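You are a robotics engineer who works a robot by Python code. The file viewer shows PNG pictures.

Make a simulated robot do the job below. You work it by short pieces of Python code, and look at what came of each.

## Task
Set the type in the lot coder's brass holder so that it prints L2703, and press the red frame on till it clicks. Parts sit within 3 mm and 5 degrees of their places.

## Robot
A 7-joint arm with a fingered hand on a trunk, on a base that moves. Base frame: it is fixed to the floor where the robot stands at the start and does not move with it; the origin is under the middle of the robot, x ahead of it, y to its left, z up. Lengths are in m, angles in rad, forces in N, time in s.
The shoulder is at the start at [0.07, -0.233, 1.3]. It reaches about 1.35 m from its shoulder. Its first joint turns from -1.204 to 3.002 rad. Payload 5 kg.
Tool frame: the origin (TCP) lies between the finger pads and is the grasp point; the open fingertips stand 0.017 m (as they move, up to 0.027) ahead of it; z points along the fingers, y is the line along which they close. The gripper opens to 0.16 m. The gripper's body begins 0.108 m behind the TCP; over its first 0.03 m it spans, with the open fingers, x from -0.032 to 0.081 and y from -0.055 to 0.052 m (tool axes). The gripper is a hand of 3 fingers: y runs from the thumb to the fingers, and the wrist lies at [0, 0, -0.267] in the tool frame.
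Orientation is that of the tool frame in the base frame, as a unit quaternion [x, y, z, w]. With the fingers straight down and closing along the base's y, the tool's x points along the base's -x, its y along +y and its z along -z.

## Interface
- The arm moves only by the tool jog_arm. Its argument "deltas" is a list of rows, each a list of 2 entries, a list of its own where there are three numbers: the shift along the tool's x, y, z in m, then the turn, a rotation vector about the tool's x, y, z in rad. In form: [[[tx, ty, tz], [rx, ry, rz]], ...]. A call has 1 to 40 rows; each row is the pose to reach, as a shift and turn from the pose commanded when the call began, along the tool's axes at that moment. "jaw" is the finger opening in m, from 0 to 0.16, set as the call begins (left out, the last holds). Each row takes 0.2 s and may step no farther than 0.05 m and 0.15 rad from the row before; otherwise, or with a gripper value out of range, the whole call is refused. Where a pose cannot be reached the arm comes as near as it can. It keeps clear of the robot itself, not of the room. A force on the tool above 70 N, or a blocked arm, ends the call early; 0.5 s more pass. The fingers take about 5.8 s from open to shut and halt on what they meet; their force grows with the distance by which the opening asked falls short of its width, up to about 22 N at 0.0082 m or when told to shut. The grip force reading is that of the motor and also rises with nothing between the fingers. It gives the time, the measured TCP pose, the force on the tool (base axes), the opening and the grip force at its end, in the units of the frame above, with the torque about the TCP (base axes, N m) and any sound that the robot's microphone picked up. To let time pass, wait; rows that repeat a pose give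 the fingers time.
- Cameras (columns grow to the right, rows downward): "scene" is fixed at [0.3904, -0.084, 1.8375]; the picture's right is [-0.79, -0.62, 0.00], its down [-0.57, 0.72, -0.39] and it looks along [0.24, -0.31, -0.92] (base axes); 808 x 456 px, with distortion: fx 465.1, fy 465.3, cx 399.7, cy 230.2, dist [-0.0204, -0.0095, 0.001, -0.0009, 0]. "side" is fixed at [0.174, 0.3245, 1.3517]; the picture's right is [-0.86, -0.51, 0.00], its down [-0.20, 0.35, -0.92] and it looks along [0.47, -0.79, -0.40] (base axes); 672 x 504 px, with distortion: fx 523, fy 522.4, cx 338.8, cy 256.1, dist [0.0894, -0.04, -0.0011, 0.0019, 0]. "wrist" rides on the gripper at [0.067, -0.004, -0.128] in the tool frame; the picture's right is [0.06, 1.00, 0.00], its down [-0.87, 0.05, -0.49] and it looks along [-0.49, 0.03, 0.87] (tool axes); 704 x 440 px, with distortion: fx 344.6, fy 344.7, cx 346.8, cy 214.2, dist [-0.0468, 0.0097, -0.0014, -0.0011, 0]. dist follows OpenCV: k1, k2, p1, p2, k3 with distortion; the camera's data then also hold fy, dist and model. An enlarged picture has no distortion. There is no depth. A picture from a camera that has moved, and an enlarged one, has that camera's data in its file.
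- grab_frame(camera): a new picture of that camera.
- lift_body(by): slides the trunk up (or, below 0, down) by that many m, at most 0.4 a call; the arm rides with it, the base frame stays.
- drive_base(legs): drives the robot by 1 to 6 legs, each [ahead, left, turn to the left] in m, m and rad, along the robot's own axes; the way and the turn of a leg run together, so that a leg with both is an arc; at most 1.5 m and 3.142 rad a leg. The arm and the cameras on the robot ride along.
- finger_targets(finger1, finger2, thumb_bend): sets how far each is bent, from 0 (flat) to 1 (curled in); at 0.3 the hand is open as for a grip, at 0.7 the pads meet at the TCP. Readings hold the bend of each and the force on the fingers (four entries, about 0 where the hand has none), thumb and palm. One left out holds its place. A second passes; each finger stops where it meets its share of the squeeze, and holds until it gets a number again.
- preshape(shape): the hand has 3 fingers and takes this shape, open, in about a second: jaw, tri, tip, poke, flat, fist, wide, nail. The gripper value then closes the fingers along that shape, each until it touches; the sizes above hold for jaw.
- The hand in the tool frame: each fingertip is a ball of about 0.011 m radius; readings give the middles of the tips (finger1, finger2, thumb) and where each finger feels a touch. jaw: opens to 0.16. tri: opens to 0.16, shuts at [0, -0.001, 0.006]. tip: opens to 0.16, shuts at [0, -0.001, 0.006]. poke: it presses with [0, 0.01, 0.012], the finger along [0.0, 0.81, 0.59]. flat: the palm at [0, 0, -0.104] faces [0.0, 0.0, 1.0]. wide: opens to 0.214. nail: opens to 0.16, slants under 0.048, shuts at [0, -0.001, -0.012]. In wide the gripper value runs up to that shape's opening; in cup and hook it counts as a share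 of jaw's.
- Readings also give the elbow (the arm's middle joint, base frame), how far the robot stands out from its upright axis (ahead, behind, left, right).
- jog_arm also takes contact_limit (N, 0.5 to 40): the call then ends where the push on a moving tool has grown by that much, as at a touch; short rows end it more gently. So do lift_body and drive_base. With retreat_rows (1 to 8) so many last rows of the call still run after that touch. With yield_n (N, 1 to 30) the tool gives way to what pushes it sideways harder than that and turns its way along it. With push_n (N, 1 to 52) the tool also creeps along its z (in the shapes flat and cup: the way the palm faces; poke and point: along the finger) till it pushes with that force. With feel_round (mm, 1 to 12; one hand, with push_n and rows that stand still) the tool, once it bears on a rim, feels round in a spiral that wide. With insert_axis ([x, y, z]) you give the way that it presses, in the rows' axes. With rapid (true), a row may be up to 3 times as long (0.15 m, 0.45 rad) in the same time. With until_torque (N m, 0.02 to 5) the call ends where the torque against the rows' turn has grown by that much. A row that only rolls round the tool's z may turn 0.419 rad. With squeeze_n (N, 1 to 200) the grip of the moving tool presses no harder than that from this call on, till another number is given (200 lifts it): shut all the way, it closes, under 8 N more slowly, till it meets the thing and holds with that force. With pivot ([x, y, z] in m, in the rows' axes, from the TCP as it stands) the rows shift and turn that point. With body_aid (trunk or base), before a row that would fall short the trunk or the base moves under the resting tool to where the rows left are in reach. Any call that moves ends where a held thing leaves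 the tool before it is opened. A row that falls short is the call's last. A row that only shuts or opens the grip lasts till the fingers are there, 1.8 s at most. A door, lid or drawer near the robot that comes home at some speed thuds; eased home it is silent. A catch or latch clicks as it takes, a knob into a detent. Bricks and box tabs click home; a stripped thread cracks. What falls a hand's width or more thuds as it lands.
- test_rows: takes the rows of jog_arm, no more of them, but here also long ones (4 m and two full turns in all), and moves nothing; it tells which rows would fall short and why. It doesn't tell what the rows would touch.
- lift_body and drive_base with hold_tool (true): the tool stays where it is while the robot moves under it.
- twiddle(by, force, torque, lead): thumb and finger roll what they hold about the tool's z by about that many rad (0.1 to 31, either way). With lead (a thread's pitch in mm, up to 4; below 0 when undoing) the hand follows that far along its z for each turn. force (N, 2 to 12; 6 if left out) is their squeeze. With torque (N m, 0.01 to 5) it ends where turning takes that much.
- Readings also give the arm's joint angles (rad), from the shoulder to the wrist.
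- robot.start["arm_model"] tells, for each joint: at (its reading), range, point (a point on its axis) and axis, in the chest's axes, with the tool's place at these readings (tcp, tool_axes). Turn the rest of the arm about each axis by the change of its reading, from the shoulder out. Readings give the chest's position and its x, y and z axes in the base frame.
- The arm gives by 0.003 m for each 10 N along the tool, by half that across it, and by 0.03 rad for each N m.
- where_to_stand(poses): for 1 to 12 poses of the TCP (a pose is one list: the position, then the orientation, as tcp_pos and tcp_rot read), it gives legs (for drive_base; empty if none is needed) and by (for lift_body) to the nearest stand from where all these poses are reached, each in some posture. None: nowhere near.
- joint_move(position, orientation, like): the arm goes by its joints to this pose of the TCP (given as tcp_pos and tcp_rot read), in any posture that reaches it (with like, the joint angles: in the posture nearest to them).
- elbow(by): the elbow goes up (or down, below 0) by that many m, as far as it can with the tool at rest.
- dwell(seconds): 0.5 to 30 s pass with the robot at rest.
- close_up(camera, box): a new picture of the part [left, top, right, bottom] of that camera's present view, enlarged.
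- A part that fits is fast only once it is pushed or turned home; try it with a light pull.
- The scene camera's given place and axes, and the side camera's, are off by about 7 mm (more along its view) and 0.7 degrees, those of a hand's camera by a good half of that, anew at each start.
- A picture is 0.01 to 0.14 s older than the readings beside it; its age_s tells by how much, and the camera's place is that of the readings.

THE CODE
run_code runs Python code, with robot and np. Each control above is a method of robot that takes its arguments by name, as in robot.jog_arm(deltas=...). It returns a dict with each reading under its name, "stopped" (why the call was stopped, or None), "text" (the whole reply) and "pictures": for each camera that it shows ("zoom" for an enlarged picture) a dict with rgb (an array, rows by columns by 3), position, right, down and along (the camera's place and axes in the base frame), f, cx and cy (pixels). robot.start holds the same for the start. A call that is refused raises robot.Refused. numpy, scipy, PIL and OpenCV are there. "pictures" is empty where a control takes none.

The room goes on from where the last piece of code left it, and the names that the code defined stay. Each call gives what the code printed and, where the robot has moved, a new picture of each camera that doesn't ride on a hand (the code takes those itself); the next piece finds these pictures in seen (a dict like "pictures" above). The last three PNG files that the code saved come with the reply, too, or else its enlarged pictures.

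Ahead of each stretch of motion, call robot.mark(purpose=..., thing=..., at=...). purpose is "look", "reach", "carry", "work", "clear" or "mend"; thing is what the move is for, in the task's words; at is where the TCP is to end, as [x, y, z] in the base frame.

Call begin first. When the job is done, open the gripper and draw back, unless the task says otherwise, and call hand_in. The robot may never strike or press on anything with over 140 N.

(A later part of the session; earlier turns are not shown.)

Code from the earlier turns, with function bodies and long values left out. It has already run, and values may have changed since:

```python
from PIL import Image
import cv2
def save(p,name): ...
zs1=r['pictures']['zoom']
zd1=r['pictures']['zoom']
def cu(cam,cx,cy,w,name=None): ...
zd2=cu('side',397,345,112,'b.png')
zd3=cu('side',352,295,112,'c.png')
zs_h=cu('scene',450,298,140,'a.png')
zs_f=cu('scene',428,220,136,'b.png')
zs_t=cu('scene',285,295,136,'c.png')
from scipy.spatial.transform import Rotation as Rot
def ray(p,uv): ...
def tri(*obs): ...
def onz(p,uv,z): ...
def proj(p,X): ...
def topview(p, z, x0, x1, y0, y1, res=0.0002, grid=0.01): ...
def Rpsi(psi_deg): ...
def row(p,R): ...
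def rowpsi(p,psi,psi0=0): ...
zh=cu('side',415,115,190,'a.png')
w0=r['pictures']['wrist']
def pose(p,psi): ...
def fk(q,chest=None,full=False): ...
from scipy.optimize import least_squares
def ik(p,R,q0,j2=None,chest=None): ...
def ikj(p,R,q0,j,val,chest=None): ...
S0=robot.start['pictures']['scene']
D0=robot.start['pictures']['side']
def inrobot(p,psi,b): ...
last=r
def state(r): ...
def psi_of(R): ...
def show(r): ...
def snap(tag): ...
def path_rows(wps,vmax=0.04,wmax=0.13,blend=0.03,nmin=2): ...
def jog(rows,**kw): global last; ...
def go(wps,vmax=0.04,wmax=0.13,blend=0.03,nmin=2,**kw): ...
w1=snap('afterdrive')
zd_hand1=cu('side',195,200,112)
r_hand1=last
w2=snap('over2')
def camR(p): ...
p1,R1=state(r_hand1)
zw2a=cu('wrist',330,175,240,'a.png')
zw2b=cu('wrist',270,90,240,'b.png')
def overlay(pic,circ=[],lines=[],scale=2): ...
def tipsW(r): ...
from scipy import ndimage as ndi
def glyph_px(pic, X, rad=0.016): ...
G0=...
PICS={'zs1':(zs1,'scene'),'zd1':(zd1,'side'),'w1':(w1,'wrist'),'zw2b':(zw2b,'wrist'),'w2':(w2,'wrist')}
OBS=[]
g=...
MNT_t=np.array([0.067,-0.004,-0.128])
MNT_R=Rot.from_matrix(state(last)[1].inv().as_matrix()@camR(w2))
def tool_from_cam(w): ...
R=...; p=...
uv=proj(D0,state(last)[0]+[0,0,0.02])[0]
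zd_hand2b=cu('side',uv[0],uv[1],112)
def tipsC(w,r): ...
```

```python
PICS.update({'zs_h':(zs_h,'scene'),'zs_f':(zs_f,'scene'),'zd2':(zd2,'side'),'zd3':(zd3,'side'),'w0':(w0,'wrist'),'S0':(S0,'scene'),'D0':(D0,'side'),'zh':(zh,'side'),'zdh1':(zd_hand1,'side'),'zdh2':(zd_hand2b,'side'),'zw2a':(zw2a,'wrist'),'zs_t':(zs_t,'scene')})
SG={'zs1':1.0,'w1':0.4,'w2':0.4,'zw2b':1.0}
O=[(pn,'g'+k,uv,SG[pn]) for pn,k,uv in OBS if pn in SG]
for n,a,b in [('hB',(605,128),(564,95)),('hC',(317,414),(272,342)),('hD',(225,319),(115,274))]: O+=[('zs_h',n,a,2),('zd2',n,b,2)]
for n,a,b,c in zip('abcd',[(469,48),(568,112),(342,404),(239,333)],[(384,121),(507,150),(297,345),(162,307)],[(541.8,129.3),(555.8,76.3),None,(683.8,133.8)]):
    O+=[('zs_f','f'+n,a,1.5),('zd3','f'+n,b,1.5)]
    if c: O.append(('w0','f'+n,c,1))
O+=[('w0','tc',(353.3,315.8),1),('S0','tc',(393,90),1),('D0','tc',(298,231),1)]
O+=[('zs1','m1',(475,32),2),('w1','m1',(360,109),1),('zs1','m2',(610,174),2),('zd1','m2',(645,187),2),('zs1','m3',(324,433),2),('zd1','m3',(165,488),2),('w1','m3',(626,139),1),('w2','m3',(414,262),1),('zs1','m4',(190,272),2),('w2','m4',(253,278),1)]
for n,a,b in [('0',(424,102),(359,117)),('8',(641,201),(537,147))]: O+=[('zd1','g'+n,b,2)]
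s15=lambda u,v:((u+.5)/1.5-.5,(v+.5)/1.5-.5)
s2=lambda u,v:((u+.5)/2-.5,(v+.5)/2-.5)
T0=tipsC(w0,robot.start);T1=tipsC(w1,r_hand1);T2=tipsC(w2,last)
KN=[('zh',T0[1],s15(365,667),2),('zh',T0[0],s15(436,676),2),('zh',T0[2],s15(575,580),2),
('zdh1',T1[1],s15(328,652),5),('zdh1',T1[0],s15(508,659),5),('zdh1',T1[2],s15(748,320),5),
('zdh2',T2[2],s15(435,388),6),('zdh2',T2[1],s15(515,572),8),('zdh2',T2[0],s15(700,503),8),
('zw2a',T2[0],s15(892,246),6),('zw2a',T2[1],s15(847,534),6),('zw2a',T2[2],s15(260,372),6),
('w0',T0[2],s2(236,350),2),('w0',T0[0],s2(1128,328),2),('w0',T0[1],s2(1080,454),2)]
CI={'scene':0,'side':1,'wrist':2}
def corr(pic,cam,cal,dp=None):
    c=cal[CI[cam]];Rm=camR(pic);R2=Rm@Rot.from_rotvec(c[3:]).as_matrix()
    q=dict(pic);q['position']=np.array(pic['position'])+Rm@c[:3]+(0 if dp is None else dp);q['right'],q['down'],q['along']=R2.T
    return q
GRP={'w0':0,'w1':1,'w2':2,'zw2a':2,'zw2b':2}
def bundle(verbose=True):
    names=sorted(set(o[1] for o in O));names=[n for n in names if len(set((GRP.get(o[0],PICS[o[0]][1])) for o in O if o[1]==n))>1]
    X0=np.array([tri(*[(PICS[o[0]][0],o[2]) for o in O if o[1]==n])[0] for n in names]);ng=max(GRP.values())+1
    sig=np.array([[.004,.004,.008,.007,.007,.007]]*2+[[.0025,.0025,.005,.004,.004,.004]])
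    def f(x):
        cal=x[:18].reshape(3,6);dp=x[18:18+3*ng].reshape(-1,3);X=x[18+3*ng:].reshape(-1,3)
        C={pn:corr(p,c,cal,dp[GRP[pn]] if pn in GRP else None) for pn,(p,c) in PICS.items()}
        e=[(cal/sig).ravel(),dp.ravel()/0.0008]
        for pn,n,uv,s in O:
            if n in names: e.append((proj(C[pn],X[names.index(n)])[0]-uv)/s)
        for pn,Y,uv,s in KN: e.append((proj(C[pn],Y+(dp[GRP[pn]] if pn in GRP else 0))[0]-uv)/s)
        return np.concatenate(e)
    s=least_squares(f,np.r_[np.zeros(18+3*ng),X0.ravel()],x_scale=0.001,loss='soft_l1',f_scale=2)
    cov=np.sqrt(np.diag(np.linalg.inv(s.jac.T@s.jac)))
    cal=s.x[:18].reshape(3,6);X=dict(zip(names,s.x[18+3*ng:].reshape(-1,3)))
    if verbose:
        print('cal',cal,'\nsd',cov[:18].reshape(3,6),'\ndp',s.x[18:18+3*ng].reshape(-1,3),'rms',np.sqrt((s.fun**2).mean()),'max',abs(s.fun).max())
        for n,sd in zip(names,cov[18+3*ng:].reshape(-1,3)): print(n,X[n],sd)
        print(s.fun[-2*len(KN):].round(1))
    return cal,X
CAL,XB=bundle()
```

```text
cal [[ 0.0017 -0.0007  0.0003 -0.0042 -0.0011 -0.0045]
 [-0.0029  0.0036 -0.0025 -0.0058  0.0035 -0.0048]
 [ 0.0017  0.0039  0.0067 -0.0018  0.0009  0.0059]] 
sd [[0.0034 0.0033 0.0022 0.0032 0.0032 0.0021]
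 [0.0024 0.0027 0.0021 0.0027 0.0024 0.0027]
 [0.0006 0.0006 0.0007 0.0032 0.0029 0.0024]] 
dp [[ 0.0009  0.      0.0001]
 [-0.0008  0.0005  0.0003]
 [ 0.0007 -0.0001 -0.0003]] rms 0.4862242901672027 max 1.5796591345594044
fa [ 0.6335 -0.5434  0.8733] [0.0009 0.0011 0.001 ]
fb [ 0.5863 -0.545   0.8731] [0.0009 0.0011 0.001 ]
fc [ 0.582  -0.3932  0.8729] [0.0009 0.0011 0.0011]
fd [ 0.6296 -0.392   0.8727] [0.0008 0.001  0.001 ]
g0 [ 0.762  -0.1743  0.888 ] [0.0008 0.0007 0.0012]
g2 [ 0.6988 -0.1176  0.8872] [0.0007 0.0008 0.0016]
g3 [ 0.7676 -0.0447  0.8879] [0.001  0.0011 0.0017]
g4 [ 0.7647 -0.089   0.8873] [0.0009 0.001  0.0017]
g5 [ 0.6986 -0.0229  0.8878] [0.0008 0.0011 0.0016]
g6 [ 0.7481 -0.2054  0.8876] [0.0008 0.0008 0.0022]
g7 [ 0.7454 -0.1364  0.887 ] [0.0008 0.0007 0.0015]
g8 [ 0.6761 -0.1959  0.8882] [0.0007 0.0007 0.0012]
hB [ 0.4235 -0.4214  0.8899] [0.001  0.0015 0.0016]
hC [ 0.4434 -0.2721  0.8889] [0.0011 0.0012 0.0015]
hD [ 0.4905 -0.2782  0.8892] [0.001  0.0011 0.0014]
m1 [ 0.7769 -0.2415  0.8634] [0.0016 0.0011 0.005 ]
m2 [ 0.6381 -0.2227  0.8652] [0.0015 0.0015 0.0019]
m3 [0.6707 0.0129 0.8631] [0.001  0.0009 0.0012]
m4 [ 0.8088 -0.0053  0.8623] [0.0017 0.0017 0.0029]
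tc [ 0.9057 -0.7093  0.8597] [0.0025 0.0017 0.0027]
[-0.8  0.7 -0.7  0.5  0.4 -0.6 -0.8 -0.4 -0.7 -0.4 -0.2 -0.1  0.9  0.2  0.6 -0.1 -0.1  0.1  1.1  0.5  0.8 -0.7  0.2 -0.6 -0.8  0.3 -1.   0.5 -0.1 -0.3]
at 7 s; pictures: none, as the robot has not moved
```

```python
C=lambda pic,cam:corr(pic,cam,CAL)
cw=C(zw2b,'wrist')
def rectfit(P):
    # corners: (up,right),(down,right),(down,left),(up,left)
    P=np.array(P);c=P.mean(0);u=(P[0]-P[1]+P[3]-P[2])/2;l=(P[3]-P[0]+P[2]-P[1])/2
    a1=np.degrees(np.arctan2(u[1],u[0]));a2=np.degrees(np.arctan2(-l[0],l[1]))
    return c,round(a1,1),round(a2,1),round(np.linalg.norm(u),4),round(np.linalg.norm(l),4)
for n,cs in [('2',[(503,284),(617,296),(607,389),(495,378)]),('7',[(246,255),(367,262),(368,358),(255,351)]),('0',[(85,93),(210,77),(240,189),(122,205)])]:
    print(n,rectfit([onz(cw,c,0.887) for c in cs]))
print('2 shoulders',rectfit([onz(cw,c,0.880) for c in [(484,275),(635,291),(622,382),(479,367)]]))
def box_edges(lo,hi):
    E=[]
    for ax in range(3):
        o=[i for i in range(3) if i!=ax]
        for a in (lo,hi):
            for b in (lo,hi):
                p=np.zeros(3);p[o[0]]=a[o[0]];p[o[1]]=b[o[1]];q=p.copy();p[ax]=lo[ax];q[ax]=hi[ax];E.append((p,q))
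    return E
def type_lines(c,R,L=0.030,W=0.020,Lh=0.024,H=0.024,Hs=0.017):
    # c: middle of the top face; x = glyph up
    prof=[(-L/2,-H),(L/2,-H),(L/2,Hs-H),(Lh/2,Hs-H),(Lh/2,0),(-Lh/2,0),(-Lh/2,Hs-H),(-L/2,Hs-H)]
    Ls=[[(a,s*W/2,z) for a,z in prof] for s in (1,-1)]+[[(a,-W/2,z),(a,W/2,z)] for a,z in prof]
    return [np.array(c)+R.apply(np.array(l)) for l in Ls]
Rz=lambda a:Rot.from_euler('z',a,degrees=True)
TY={}
for n,cs in [('2',[(503,284),(617,296),(607,389),(495,378)]),('7',[(246,255),(367,262),(368,358),(255,351)]),('0',[(85,93),(210,77),(240,189),(122,205)])]:
    f=rectfit([onz(cw,c,0.887) for c in cs]);TY[n]=(f[0],(f[1]+f[2])/2)
LL=sum([type_lines(c,Rz(a)) for c,a in TY.values()],[])
zd_t=cu('side',180,350,112)
Image.fromarray(overlay(cw,lines=LL,scale=1.5)).save('a.png')
Image.fromarray(overlay(C(zd_t,'side'),lines=LL,scale=1.5)).save('b.png')
Image.fromarray(overlay(C(zs_t,'scene'),lines=LL,scale=1.5)).save('c.png')
# finger joints in the tool frame, from the wrist picture
def tool_ray_x(pic,w,uv,x):
    p,R=tool_from_cam(w);o,d=ray(C(pic,'wrist'),uv);o=R.inv().apply(o-p);d=R.inv().apply(d);return o+d*(x-o[0])/d[0]
print('thumb dip',tool_ray_x(w2,w2,(221,178),0.0135),'thumb pip',tool_ray_x(w2,w2,(85,225),0.02),'f dip',tool_ray_x(w2,w2,(484,147),0.028),'f pip',tool_ray_x(w2,w2,(593,201),0.029))
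print('block',[onz(C(zs1,'scene'),uv,0.866) for uv in [(337,115),(393,68)]],tri((C(zd_hand2b,'side'),s15(187,335)),(C(w2,'wrist'),(108,178))),tri((C(zd_hand2b,'side'),s15(187,335)),(C(zs1,'scene'),(308,79))))
```

```text
2 (array([ 0.6983, -0.1179,  0.887 ]), np.float64(-20.8), np.float64(-21.0), np.float64(0.0241), np.float64(0.0201))
7 (array([ 0.7464, -0.1374,  0.887 ]), np.float64(-18.4), np.float64(-19.6), np.float64(0.0243), np.float64(0.02))
0 (array([ 0.7612, -0.1741,  0.887 ]), np.float64(-8.2), np.float64(-8.1), np.float64(0.0242), np.float64(0.02))
2 shoulders (array([ 0.6986, -0.1178,  0.88  ]), np.float64(-21.0), np.float64(-21.1), np.float64(0.0323), np.float64(0.0202))
thumb dip [ 0.0135 -0.0397 -0.0214] thumb pip [ 0.02   -0.0549 -0.0629] f dip [ 0.028   0.0441 -0.0192] f pip [ 0.029   0.0555 -0.0573]
block [array([ 0.8082, -0.1397,  0.866 ]), array([ 0.802 , -0.1872,  0.866 ])] (array([ 0.807 , -0.1394,  0.9444]), [0.0002, 0.0002]) (array([ 0.8062, -0.14  ,  0.9443]), [0.0012, 0.0012])
at 7 s; pictures: a.png, b.png, c.png
```

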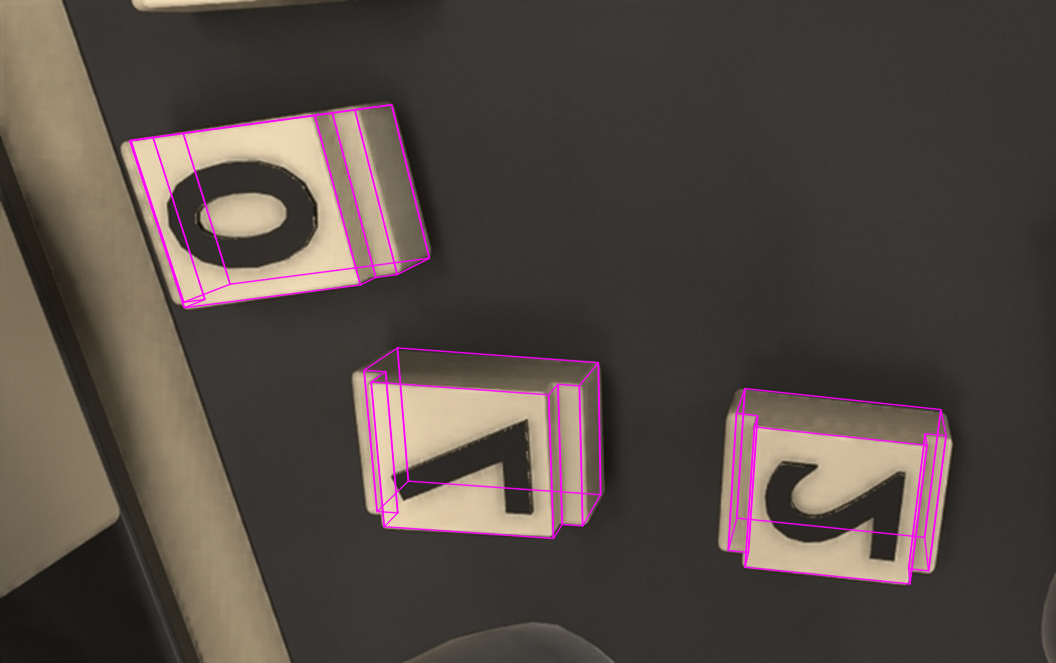

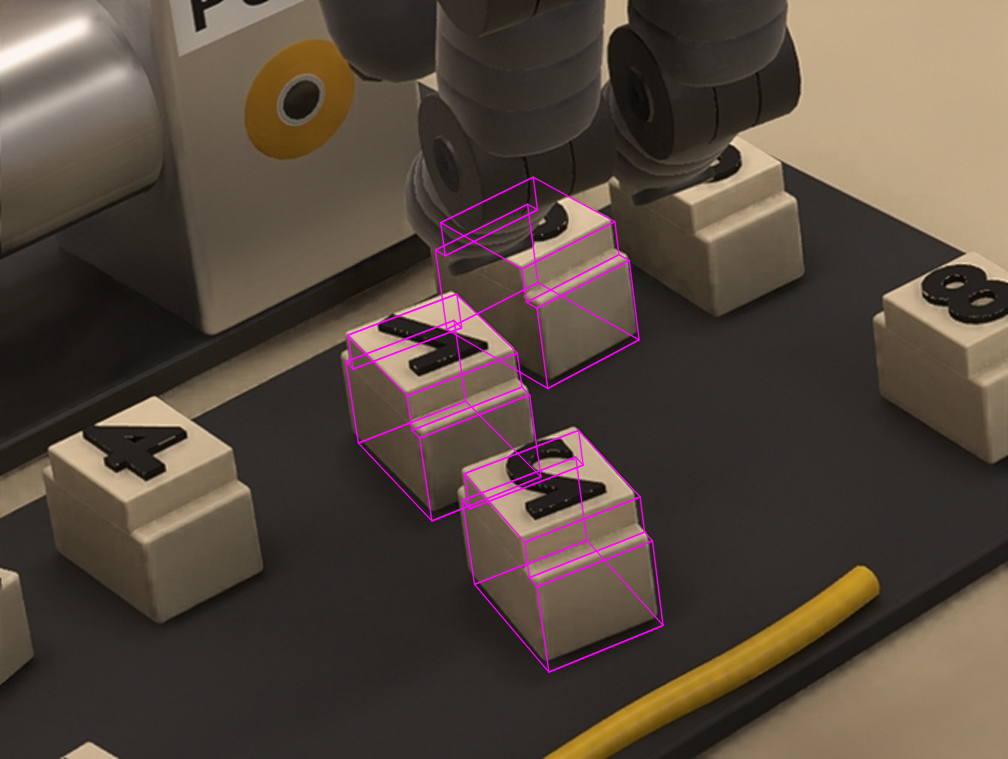

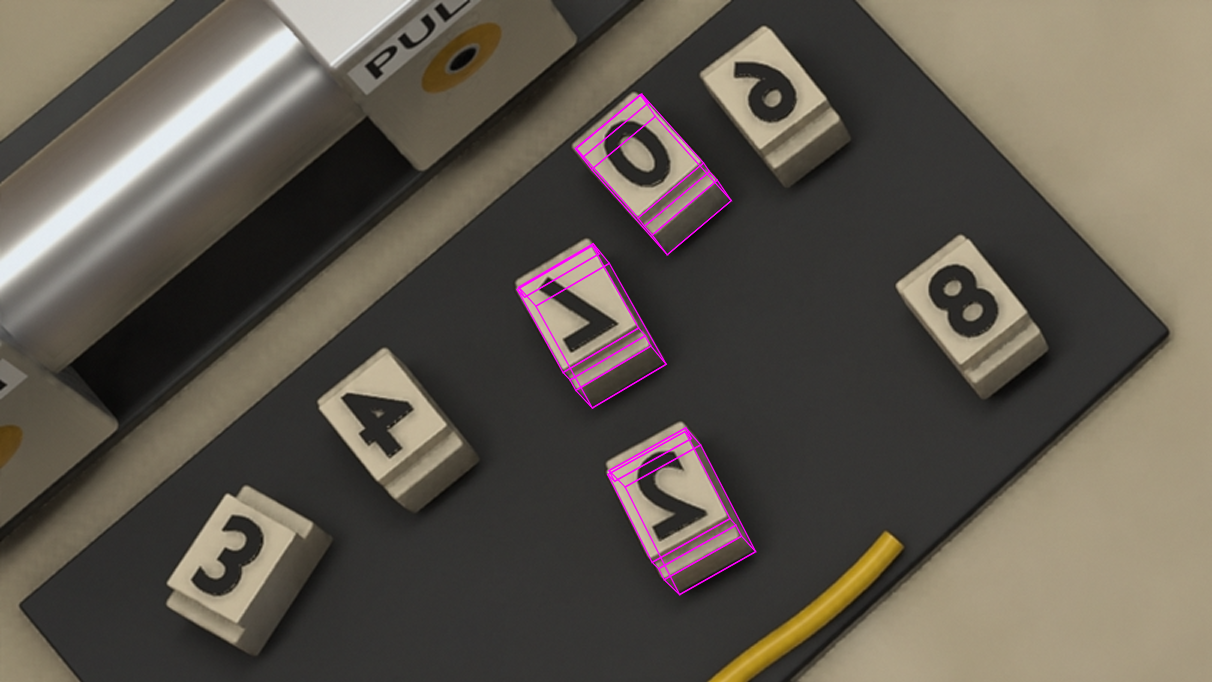

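```python
def topview_r(p,z,c,ang,hu,hl,res=0.0001,grid=0.005):
    # picture up = heading ang, picture left = +l
    H=int(2*hu/res);W=int(2*hl/res);vv,uu=np.mgrid[0:H,0:W]
    L=np.stack([hu-vv.ravel()*res,hl-uu.ravel()*res,np.zeros(H*W)],1)
    X=Rz(ang).apply(L)+[c[0],c[1],z]
    q=proj(p,X).reshape(H,W,2).astype(np.float32)
    im=cv2.remap(np.ascontiguousarray(p['rgb']),q[...,0],q[...,1],cv2.INTER_CUBIC)
    if grid:
        ov=im.copy()
        for k in range(-40,41):
            v=int(round((hu-k*grid)/res));u=int(round((hl-k*grid)/res))
            cv2.line(ov,(0,v),(W,v),(0,255,255),1);cv2.line(ov,(u,0),(u,H),(0,255,255),1)
            for m in (ov,im):
                cv2.putText(m,'%d'%round(k*grid*1000),(2,v-2),0,0.35,(255,255,0),1);cv2.putText(m,'%d'%round(k*grid*1000),(u+2,10),0,0.35,(255,255,0),1)
        im=cv2.addWeighted(im,0.8,ov,0.2,0)
    return im
HC=(XB['hB']+XB['hD'])/2;d=XB['hC']-XB['hB'];HA=np.degrees(np.arctan2(-d[0],d[1]));print(HC,HA)
Image.fromarray(topview_r(C(zs_h,'scene'),0.889,HC,HA,0.032,0.082,res=0.000125)).save('a.png')
Image.fromarray(topview_r(C(zd2,'side'),0.889,HC,HA,0.032,0.082,res=0.000125)).save('b.png')
Image.fromarray(topview_r(C(w2,'wrist'),0.867,TY['2'][0],TY['2'][1],0.06,0.05,res=0.0002)).save('c.png')
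cd=C(zd2,'side')
def zdrop(pic,top_uv,bot_uv,z):
    T=onz(pic,top_uv,z);o,d=ray(pic,bot_uv);t=((T-o)[:2]@d[:2])/(d[:2]@d[:2]);return (o+t*d)[2]-z
print('pocket depth',zdrop(cd,(223,220),(223,242),0.889),'brass height',zdrop(cd,(272,342),(268,408),0.889))
print('L top',[tri((C(zs_h,'scene'),a),(cd,b)) for a,b in [((471,114),(389,60)),((521,163),(463,87)),((556,128),(498,57)),((506,80),(424,32))]])
```

```text
[ 0.457  -0.3498  0.8895] -7.586161557378619
pocket depth -0.00686568476873628 brass height -0.01992238490484166
L top [(array([ 0.4644, -0.3903,  0.9045]), [0.0001, 0.0001]), (array([ 0.4399, -0.386 ,  0.9054]), [0.0006, 0.0006]), (array([ 0.4373, -0.4042,  0.9066]), [0.0004, 0.0004]), (array([ 0.4617, -0.4085,  0.9054]), [0.0001, 0.0001])]
at 7 s; pictures: a.png, b.png, c.png
```

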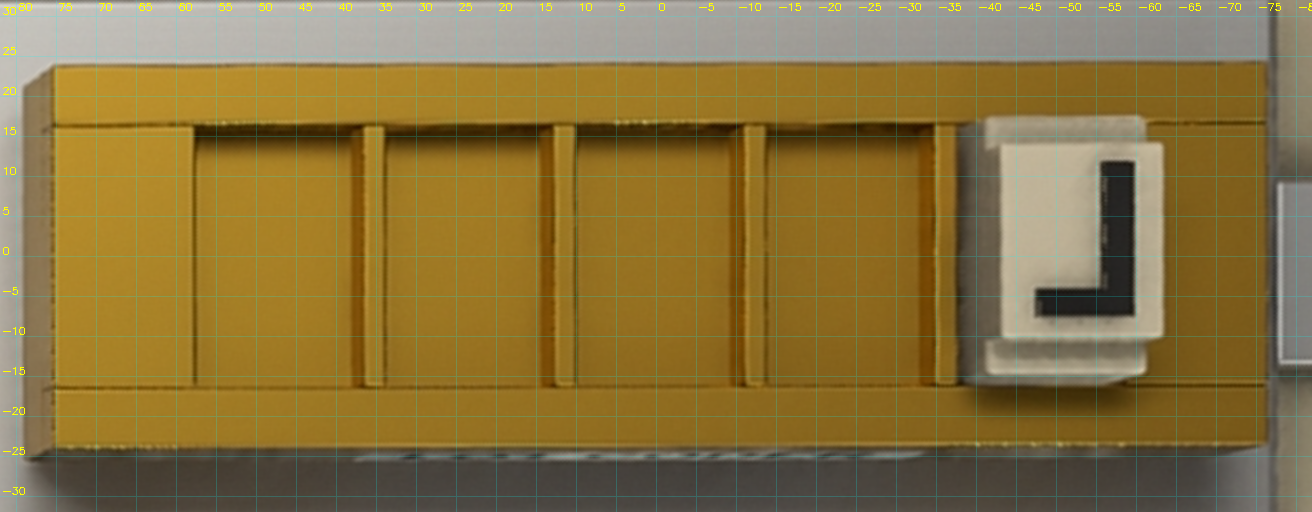

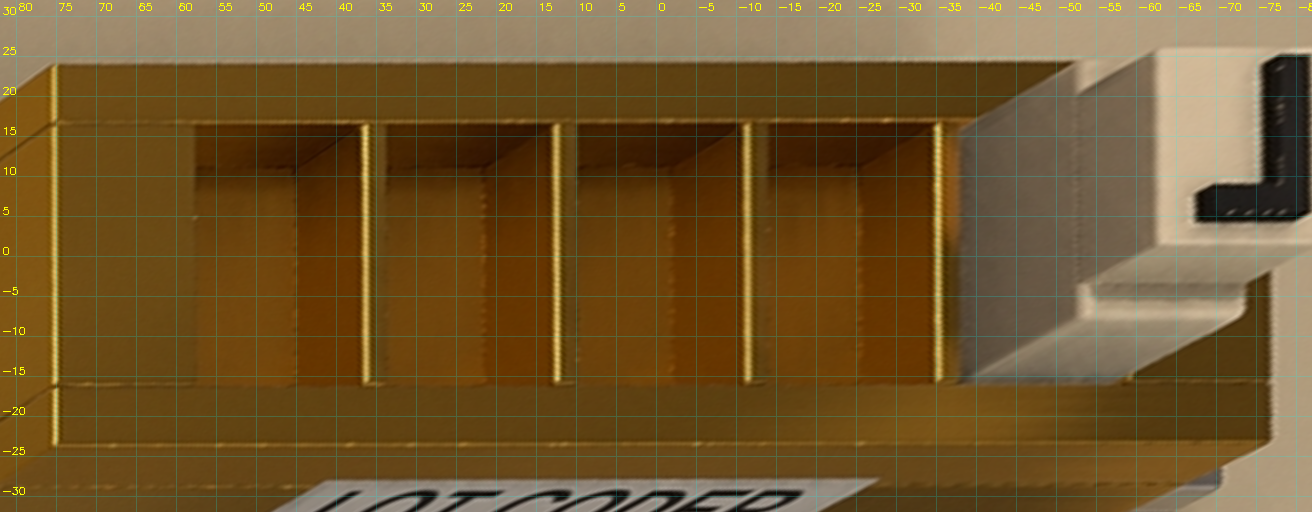

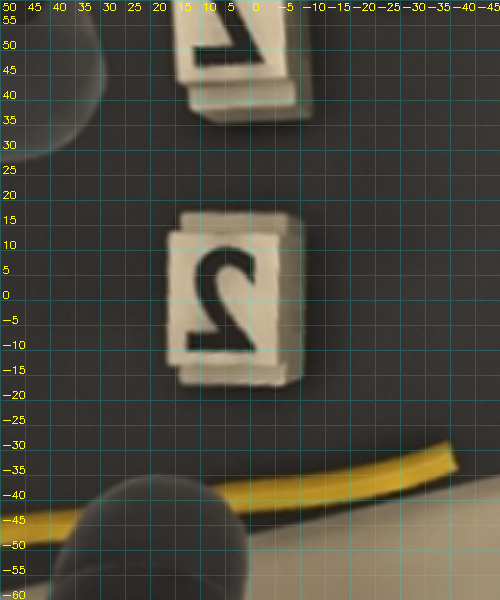

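```python
CUR={}
def sync(tag):
    w=snap(tag);p,R=tool_from_cam(w);CUR['r']=last;CUR['pose']=(p,R);return w
_state=state
def state(r):
    if CUR.get('r') is r: return CUR['pose']
    return _state(r)
sync('over2')
U=lambda a:np.array([np.cos(np.radians(a)),np.sin(np.radians(a)),0]);Lv=lambda a:U(a+90)
def at(c,a,u,l,z):
    p=np.array(c)+U(a)*u+Lv(a)*l;p[2]=z;return p
c,a=TY['2']
go([(at(c,a,-0.0026,0,0.909),Rpsi(a+90))],vmax=0.02,jaw=0.033)
w3=sync('hover2');print(state(last)[0],psi_of(state(last)[1]))
zw3=cu('wrist',330,175,240)
Image.fromarray(overlay(C(zw3,'wrist'),[(x,0.011) for x in tipsW(last)],lines=sum([type_lines([c[0],c[1],0.8865],Rz(a),L=0.032,H=0.022,Hs=0.016) for c,a in TY.values()],[]),scale=1.5)).save('a.png')
save(zw3,'b.png')
zd=cu('side',180,350,112,'c.png')
```

```text
rows 6
t 9.0 p [ 0.6948 -0.118   0.9085] psi 69.6 zaxis [-0.0044 -0.0006 -1.    ] F [0.0, 0.0, -0.1] T [0.01, -0.02, 0.01] open 0.0346 gf 0.1 stop None
  tips [[0.0153, 0.0269, 0.0057], [-0.0152, 0.027, 0.0067], [-0.0002, -0.0285, 0.0048]] ff [0.0, 0.0, 0.0, 0.0, 0.1, 0.1] q [2.072, -0.037, 2.229, 1.99, 0.805, 0.225, 0.492] elbow [0.5231, 0.1744, 1.5478]
  >> joints allow a turn about the tool's z of: [2.618, -3.665]
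[ 0.6945 -0.1155  0.9078] 69.61382926716588
at 9 s; pictures: scene, side, a.png, b.png, c.png
```

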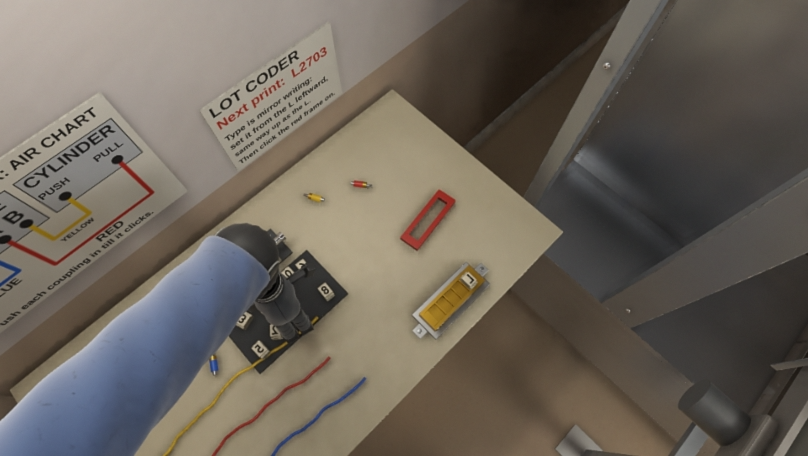

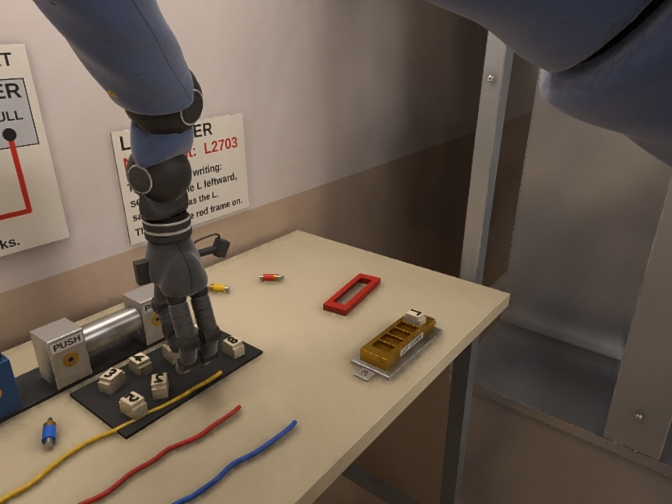

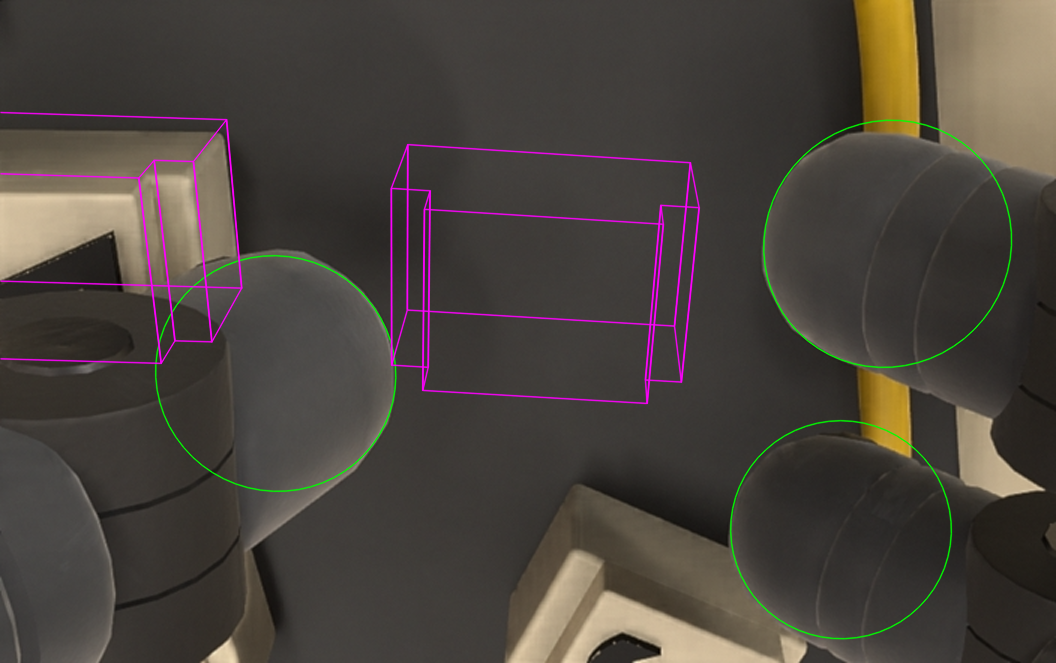

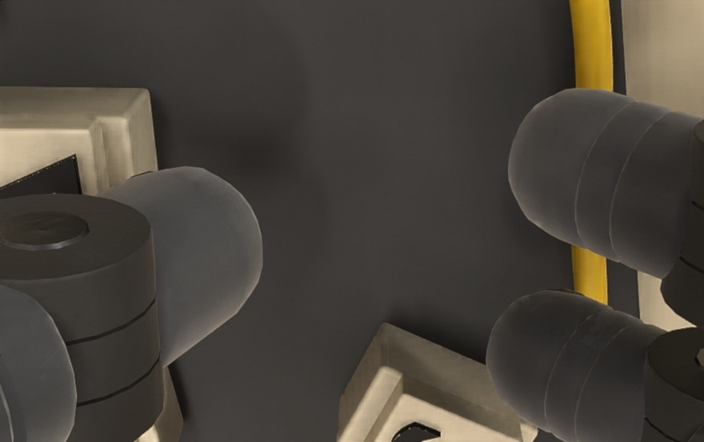

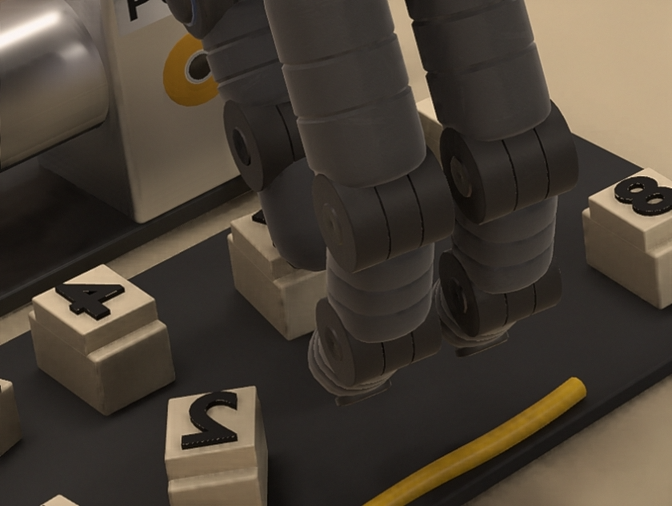

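```python
save(w3,'a.png')
zd4=cu('side',165,375,150,'b.png')
zs4=cu('scene',275,325,136,'c.png')
print(last['text'])
```

```text
clock: 9.0
tcp_pos: [0.6948, -0.118, 0.9085]
tcp_rot: [-0.571, 0.821, 0.001, -0.002]
wrist_force: [0.0, 0.0, -0.1]
ft_torque: [0.01, -0.02, 0.01]
opening: 0.0346
grasp_force: 0.1
shape: tip
bend: [0.62, 0.62, 0.61]
finger forces: [0.0, 0.0, 0.0, 0.0, 0.1, 0.1]
fingertips: [[0.0153, 0.0269, 0.0057], [-0.0152, 0.027, 0.0067], [-0.0002, -0.0285, 0.0048]]
joint angles: [2.072, -0.037, 2.229, 1.99, 0.805, 0.225, 0.492]
elbow: [0.5231, 0.1744, 1.5478]
joints allow a turn about the tool's z of: [2.618, -3.665]
trunk travel left (down, up): [-0.689, 0.251]
robot x, y, heading: [-0.099, 0.1482, 0.436]
stands out: [0.673, 0.28, 0.28, 0.651]
chest position: [-0.0912, 0.1456, 1.2985]
chest axes: [[0.9053, 0.4248, -0.0046], [-0.4248, 0.9053, 0.0036], [0.0057, -0.0014, 1.0]]
at 9 s; pictures: a.png, b.png, c.png
```

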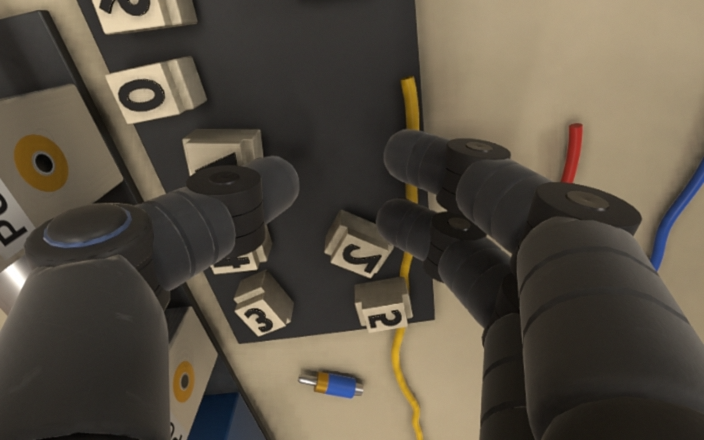

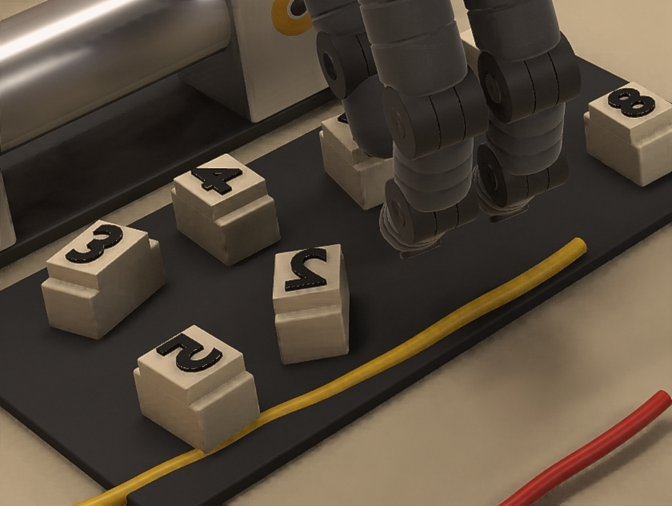

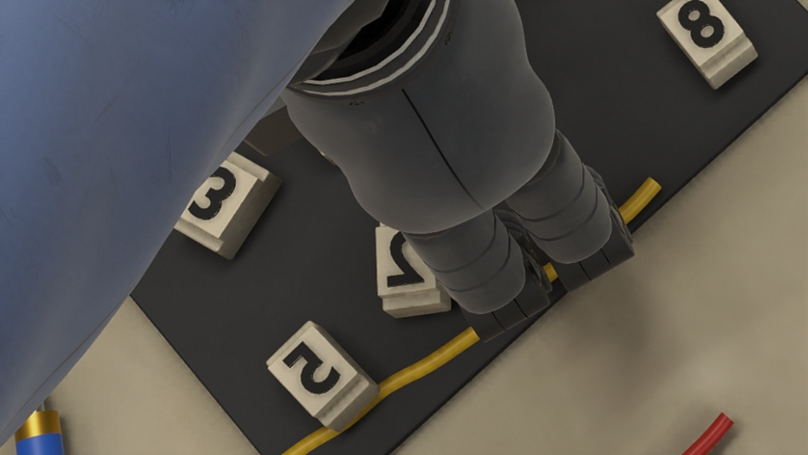

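```python
TL,TW,TLh,TH,THs=0.032,0.020,0.024,0.022,0.016
def type_model():
    prof=[(-TL/2,-TH),(TL/2,-TH),(TL/2,THs-TH),(TLh/2,THs-TH),(TLh/2,0),(-TLh/2,0),(-TLh/2,THs-TH),(-TL/2,THs-TH)]
    E=[]
    for s in (1,-1):
        for i in range(8):
            a,b=prof[i],prof[(i+1)%8];E.append(((a[0],s*TW/2,a[1]),(b[0],s*TW/2,b[1])))
    for a,z in prof: E.append(((a,-TW/2,z),(a,TW/2,z)))
    B=[((-TL/2,-TW/2,-TH),(TL/2,TW/2,THs-TH)),((-TLh/2,-TW/2,-TH),(TLh/2,TW/2,0))]
    return dict(E=np.array(E),B=np.array(B))
TM=type_model()
def samples(M,step=0.001,margin=0.0015):
    P=[];D=[]
    for a,b in M['E']:
        n=np.linalg.norm(b-a);d=(b-a)/n
        for t in np.arange(margin,n-margin+1e-9,step): P.append(a+d*t);D.append(d)
    return np.array(P),np.array(D)
def hit_boxes(Pl,ol,B,eps=0.0003):
    hid=np.zeros(len(Pl),bool);d=ol-Pl;d=np.where(abs(d)<1e-9,1e-9,d)
    for lo,hi in B:
        t1=(lo+eps-Pl)/d;t2=(hi-eps-Pl)/d
        tn=np.minimum(t1,t2).max(1);tf=np.maximum(t1,t2).min(1)
        hid|=(tf>np.maximum(tn,0))&(tn<1)
    return hid
def hand_balls(r):
    p,R=state(r);f1,f2,th=np.array(r['fingertips']);out=[]
    for ch in ([f1,f1+[0,.016,-.025],f1+[0,.027,-.063],[.015,.03,-.11]],[f2,f2+[0,.016,-.025],f2+[0,.027,-.063],[-.015,.03,-.11]],[th,th+[0,-.01,-.027],th+[0,-.025,-.068],[0,-.03,-.11]]):
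        ch=np.array(ch);rad=[.012,.018,.021,.02]
        for i in range(3):
            for t in np.linspace(0,1,7): out.append((p+R.apply(ch[i]*(1-t)+ch[i+1]*t),rad[i]*(1-t)+rad[i+1]*t))
    return out
def hit_balls(P,o,balls):
    hid=np.zeros(len(P),bool);d=o-P;n=np.linalg.norm(d,axis=1);d=d/n[:,None]
    for c,r in balls:
        t=np.clip(((c-P)*d).sum(1),0,n);hid|=np.linalg.norm(P+d*t[:,None]-c,axis=1)<r
    return hid
def efit(M,pics,c,R,sig,balls=[],others=[],search=(0.002,0.0012,0.0007,0.0005),step=0.001,thr=3.0):
    """pose of model M from edges; sig: prior widths of (x,y,z,rx,ry,rz) in base axes"""
    P,D=samples(M,step);c0=np.array(c,float);R0=R;x=np.zeros(6);sig=np.array(sig,float)
    ims=[ndi.gaussian_filter(np.sqrt(p['rgb'].astype(float)*255),(1,1,0)) for p in pics]
    get=lambda x:(c0+x[:3],Rot.from_rotvec(x[3:])*R0)
    for sr in search:
        c,R=get(x);W=c+R.apply(P);Ms=[]
        for pic,im in zip(pics,ims):
            o=np.array(pic['position']);vis=~hit_boxes(P,R.inv().apply(o-c),M['B'])&~hit_balls(W,o,balls)
            for M2,c2,R2 in others: vis&=~hit_boxes(R2.inv().apply(W-c2),R2.inv().apply(o-c2),M2['B'],-0.001)
            q=proj(pic,W);t=proj(pic,W+R.apply(D)*1e-4)-q;t/=np.linalg.norm(t,axis=1)[:,None];n=np.stack([-t[:,1],t[:,0]],1)
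            ppm=pic['f']/((c-o)@np.array(pic['along']));k=max(3,sr*ppm);s=np.arange(-k,k+0.01,0.25)
            h,w=im.shape[:2];vis&=(q[:,0]>k+1)&(q[:,0]<w-k-2)&(q[:,1]>k+1)&(q[:,1]<h-k-2)
            S=q[:,None]+n[:,None]*s[None,:,None]
            smp=lambda S:np.stack([ndi.map_coordinates(im[...,ch],[S[...,1],S[...,0]],order=1,mode='nearest') for ch in range(3)],-1)
            g=sum(smp(S+n[:,None]*.5+t[:,None]*j)-smp(S-n[:,None]*.5+t[:,None]*j) for j in (-1.5,0,1.5))/3
            g=np.linalg.norm(g,axis=-1);j=(g*np.exp(-0.5*(s/k)**2*0.7)).argmax(1);gm=g[np.arange(len(g)),j]
            ok=vis&(gm>thr)&(j>0)&(j<len(s)-1)
            Ms.append((pic,P[ok],(q+n*s[j][:,None])[ok],n[ok],ppm))
        def f(x):
            c,R=get(x)
            return np.concatenate([((proj(pic,c+R.apply(Pl))-m)*n).sum(1)/ppm/0.0003 for pic,Pl,m,n,ppm in Ms if len(Pl)]+[np.repeat(x/sig/3,60)])
        sol=least_squares(f,x,loss='cauchy',x_scale=sig);x=sol.x
    c,R=get(x);res=sol.fun[:-360]*0.3
    return c,R,dict(n=len(res),med=round(float(np.median(abs(res))),3),inl=round(float((abs(res)<0.4).mean()),2))
def mlines(M,c,R): return [c+R.apply(e) for e in M['E']]
eul=lambda R:R.as_euler('ZYX',degrees=True).round(2)
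zw3b=cu('wrist',330,255,240)
cd4=C(zd4,'side')
f=rectfit([onz(cd4,uv,0.8865) for uv in [(341,244),(341,292),(272,295),(275,245)]]);print(f)
HB=hand_balls(last)
flat=[.004,.004,.0003,.002,.002,.1]
c2s,R2s,i=efit(TM,[cd4],f[0],Rz((f[1]+f[2])/2),flat,HB);print('side',c2s,eul(R2s),i)
c2w,R2w,i=efit(TM,[C(zw3b,'wrist')],c2s+[0,0.002,0],R2s,flat,HB);print('wrist',c2w,eul(R2w),i)
TP={}
for k,a in {'2':-21,'7':-19,'0':-8,'3':10,'4':-9,'5':-3,'6':-12,'8':-10}.items():
    c=XB['g'+k].copy();c[2]=0.8865
    c,R,i=efit(TM,[C(zs1 if k=='5' else zs_t,'scene'),C(zd1,'side')],c,Rz(a),[.004,.004,.002,.002,.002,.1]);TP[k]=(c,R);print(k,c,eul(R),i)
Image.fromarray(overlay(C(zw3b,'wrist'),lines=mlines(TM,c2w,R2w)+mlines(TM,*TP['5'])+mlines(TM,*TP['3']),scale=1.5)).save('a.png')
Image.fromarray(overlay(cd4,lines=mlines(TM,c2s,R2s)+mlines(TM,*TP['5'])+mlines(TM,*TP['3']),scale=1.5)).save('b.png')
Image.fromarray(topview_r(C(w3,'wrist'),0.867,c2w,eul(R2w)[0],0.06,0.06,res=0.0002)).save('c.png')
```

```text
(array([ 0.7022, -0.0717,  0.8865]), np.float64(-43.3), np.float64(-56.3), np.float64(0.0262), np.float64(0.0211))
side [ 0.7014 -0.0707  0.8865] [-43.5    0.    -0.02] {'n': 222, 'med': 0.081, 'inl': 0.96}
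wrist [ 0.7001 -0.0678  0.8866] [-43.5   -0.    -0.03] {'n': 205, 'med': 0.092, 'inl': 1.0}
2 [ 0.6992 -0.1182  0.8874] [-21.17   0.01  -0.  ] {'n': 444, 'med': 0.099, 'inl': 0.87}
7 [ 0.747  -0.1375  0.8873] [-17.65   0.01   0.02] {'n': 449, 'med': 0.111, 'inl': 0.84}
0 [ 0.7614 -0.1739  0.8874] [-7.94  0.02 -0.04] {'n': 459, 'med': 0.113, 'inl': 0.89}
3 [ 0.769  -0.045   0.8847] [ 8.92 -0.01 -0.  ] {'n': 157, 'med': 0.246, 'inl': 0.64}
4 [ 0.7641 -0.09    0.8874] [-9.21  0.01  0.02] {'n': 459, 'med': 0.103, 'inl': 0.86}
5 [ 0.6985 -0.0229  0.8873] [-4.02  0.01  0.02] {'n': 464, 'med': 0.157, 'inl': 0.77}
6 [ 0.7491 -0.2052  0.8873] [-12.25   0.02  -0.02] {'n': 453, 'med': 0.11, 'inl': 0.91}
8 [ 0.6756 -0.1955  0.8875] [-12.06   0.03  -0.01] {'n': 441, 'med': 0.109, 'inl': 0.91}
at 9 s; pictures: a.png, b.png, c.png
```

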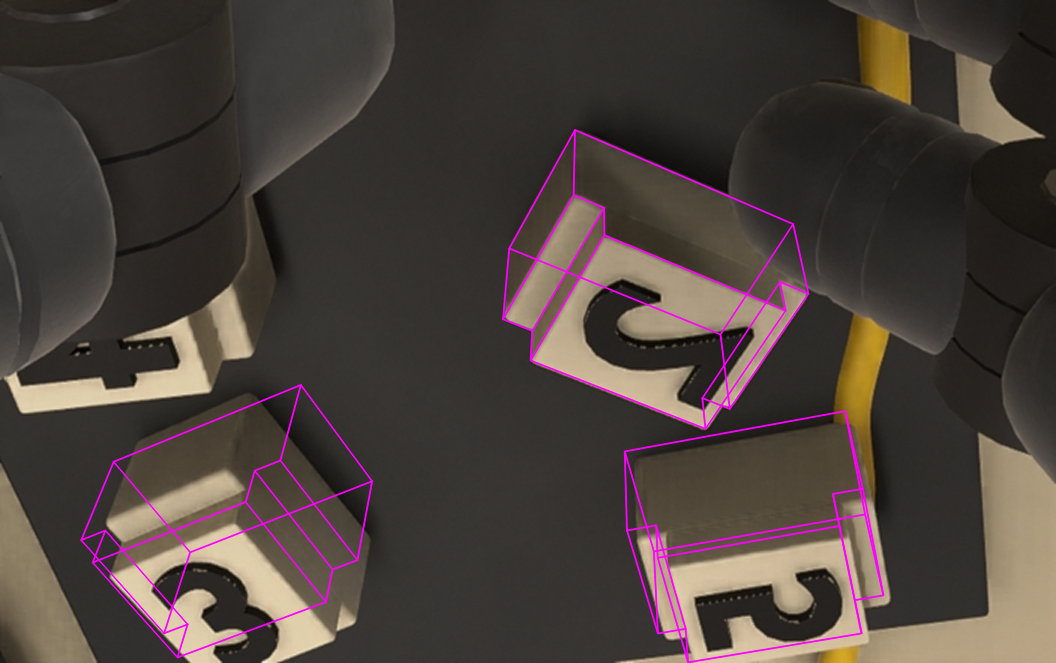

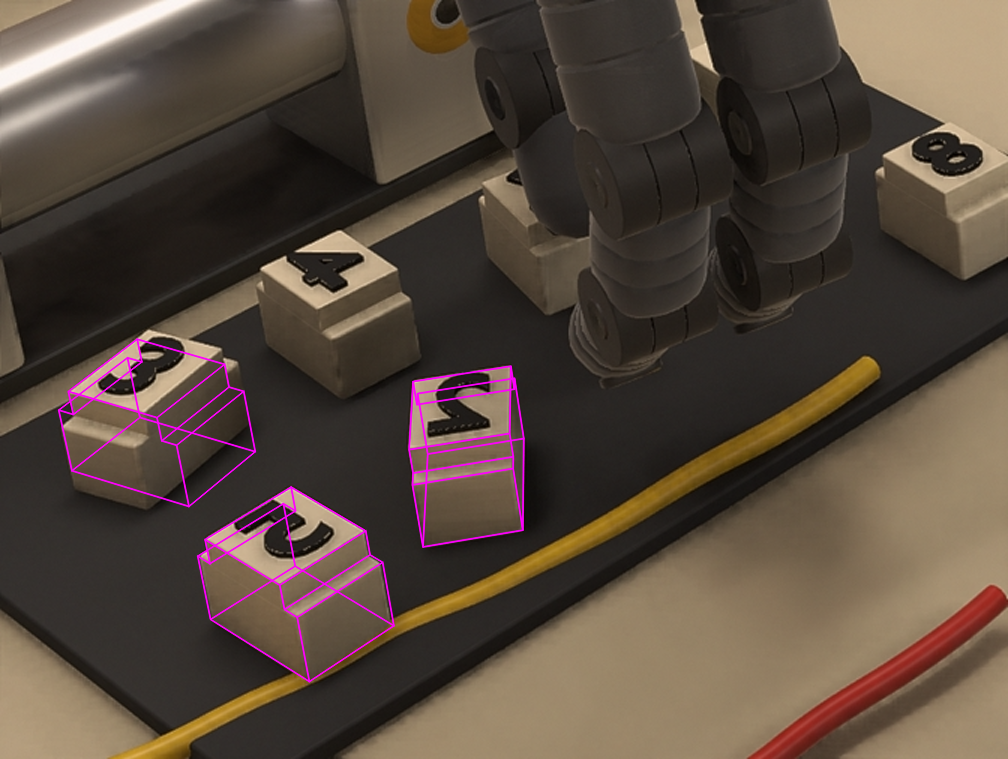

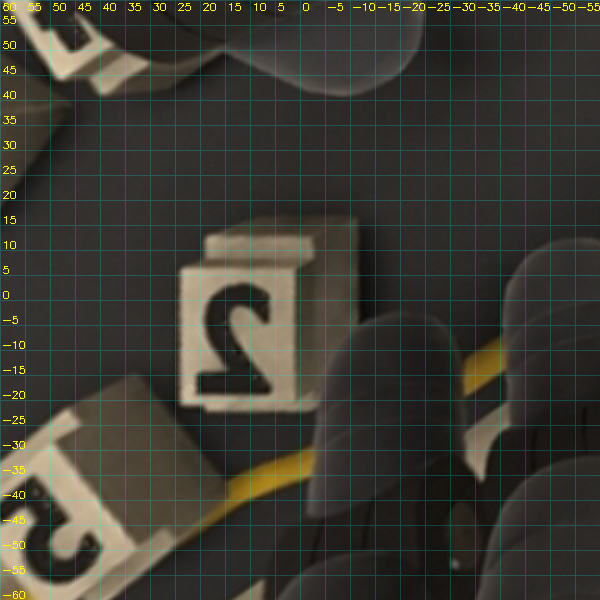

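```python
TP['3']=efit(TM,[C(zs_t,'scene'),C(zd1,'side')],[0.7685,-0.0447,0.8872],Rz(100),[.004,.004,.002,.002,.002,.1])[:2];print('3',TP['3'][0],eul(TP['3'][1]))
cz,Rq,i=efit(TM,[C(zw3b,'wrist')],c2w,R2w,[.01,.01,.01,.002,.002,.1],HB);print('free z',cz,eul(Rq),i)
c,a=c2w,-43.5
robot.mark(purpose='reach',thing='type 2',at=list(map(float,at(c,a,0.013,0,0.886))))
Rg=Rpsi(a+90)
go([(at(c,a,-0.0005,-0.015,0.915),Rg),(at(c,a,-0.0005,-0.015,0.890),Rg),(at(c,a,0.0155,-0.015,0.890),Rg)],vmax=0.008,wmax=0.1,blend=0.004,jaw=0.038)
w4=sync('pushed2');print(state(last)[0],psi_of(state(last)[1]))
zw4=cu('wrist',330,200,260,'a.png');zd5=cu('side',172,365,112,'b.png')
```

```text
3 [ 0.7677 -0.0445  0.8873] [100.36   0.01   0.02]
free z [ 0.6998 -0.0686  0.8878] [-43.45  -0.01  -0.04] {'n': 202, 'med': 0.055, 'inl': 1.0}
rows 12
t 11.7 p [ 0.7003 -0.0936  0.889 ] psi 46.1 zaxis [-0.0011 -0.0026 -1.    ] F [-0.1, -0.5, -0.1] T [-0.02, 0.0, -0.03] open 0.0391 gf 0.1 stop None
  tips [[0.0149, 0.0298, 0.0064], [-0.0152, 0.0301, 0.0059], [-0.0008, -0.0316, 0.0044]] ff [0.0, 0.0, 0.1, 0.1, 0.0, 0.0] q [2.044, -0.063, 2.257, 1.974, 0.801, 0.201, 0.949] elbow [0.5251, 0.188, 1.5333]
  >> joints allow a turn about the tool's z of: [2.094, -4.014]
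[ 0.7014 -0.0925  0.8893] 46.176316682009585
at 12 s; pictures: scene, side, a.png, b.png
```

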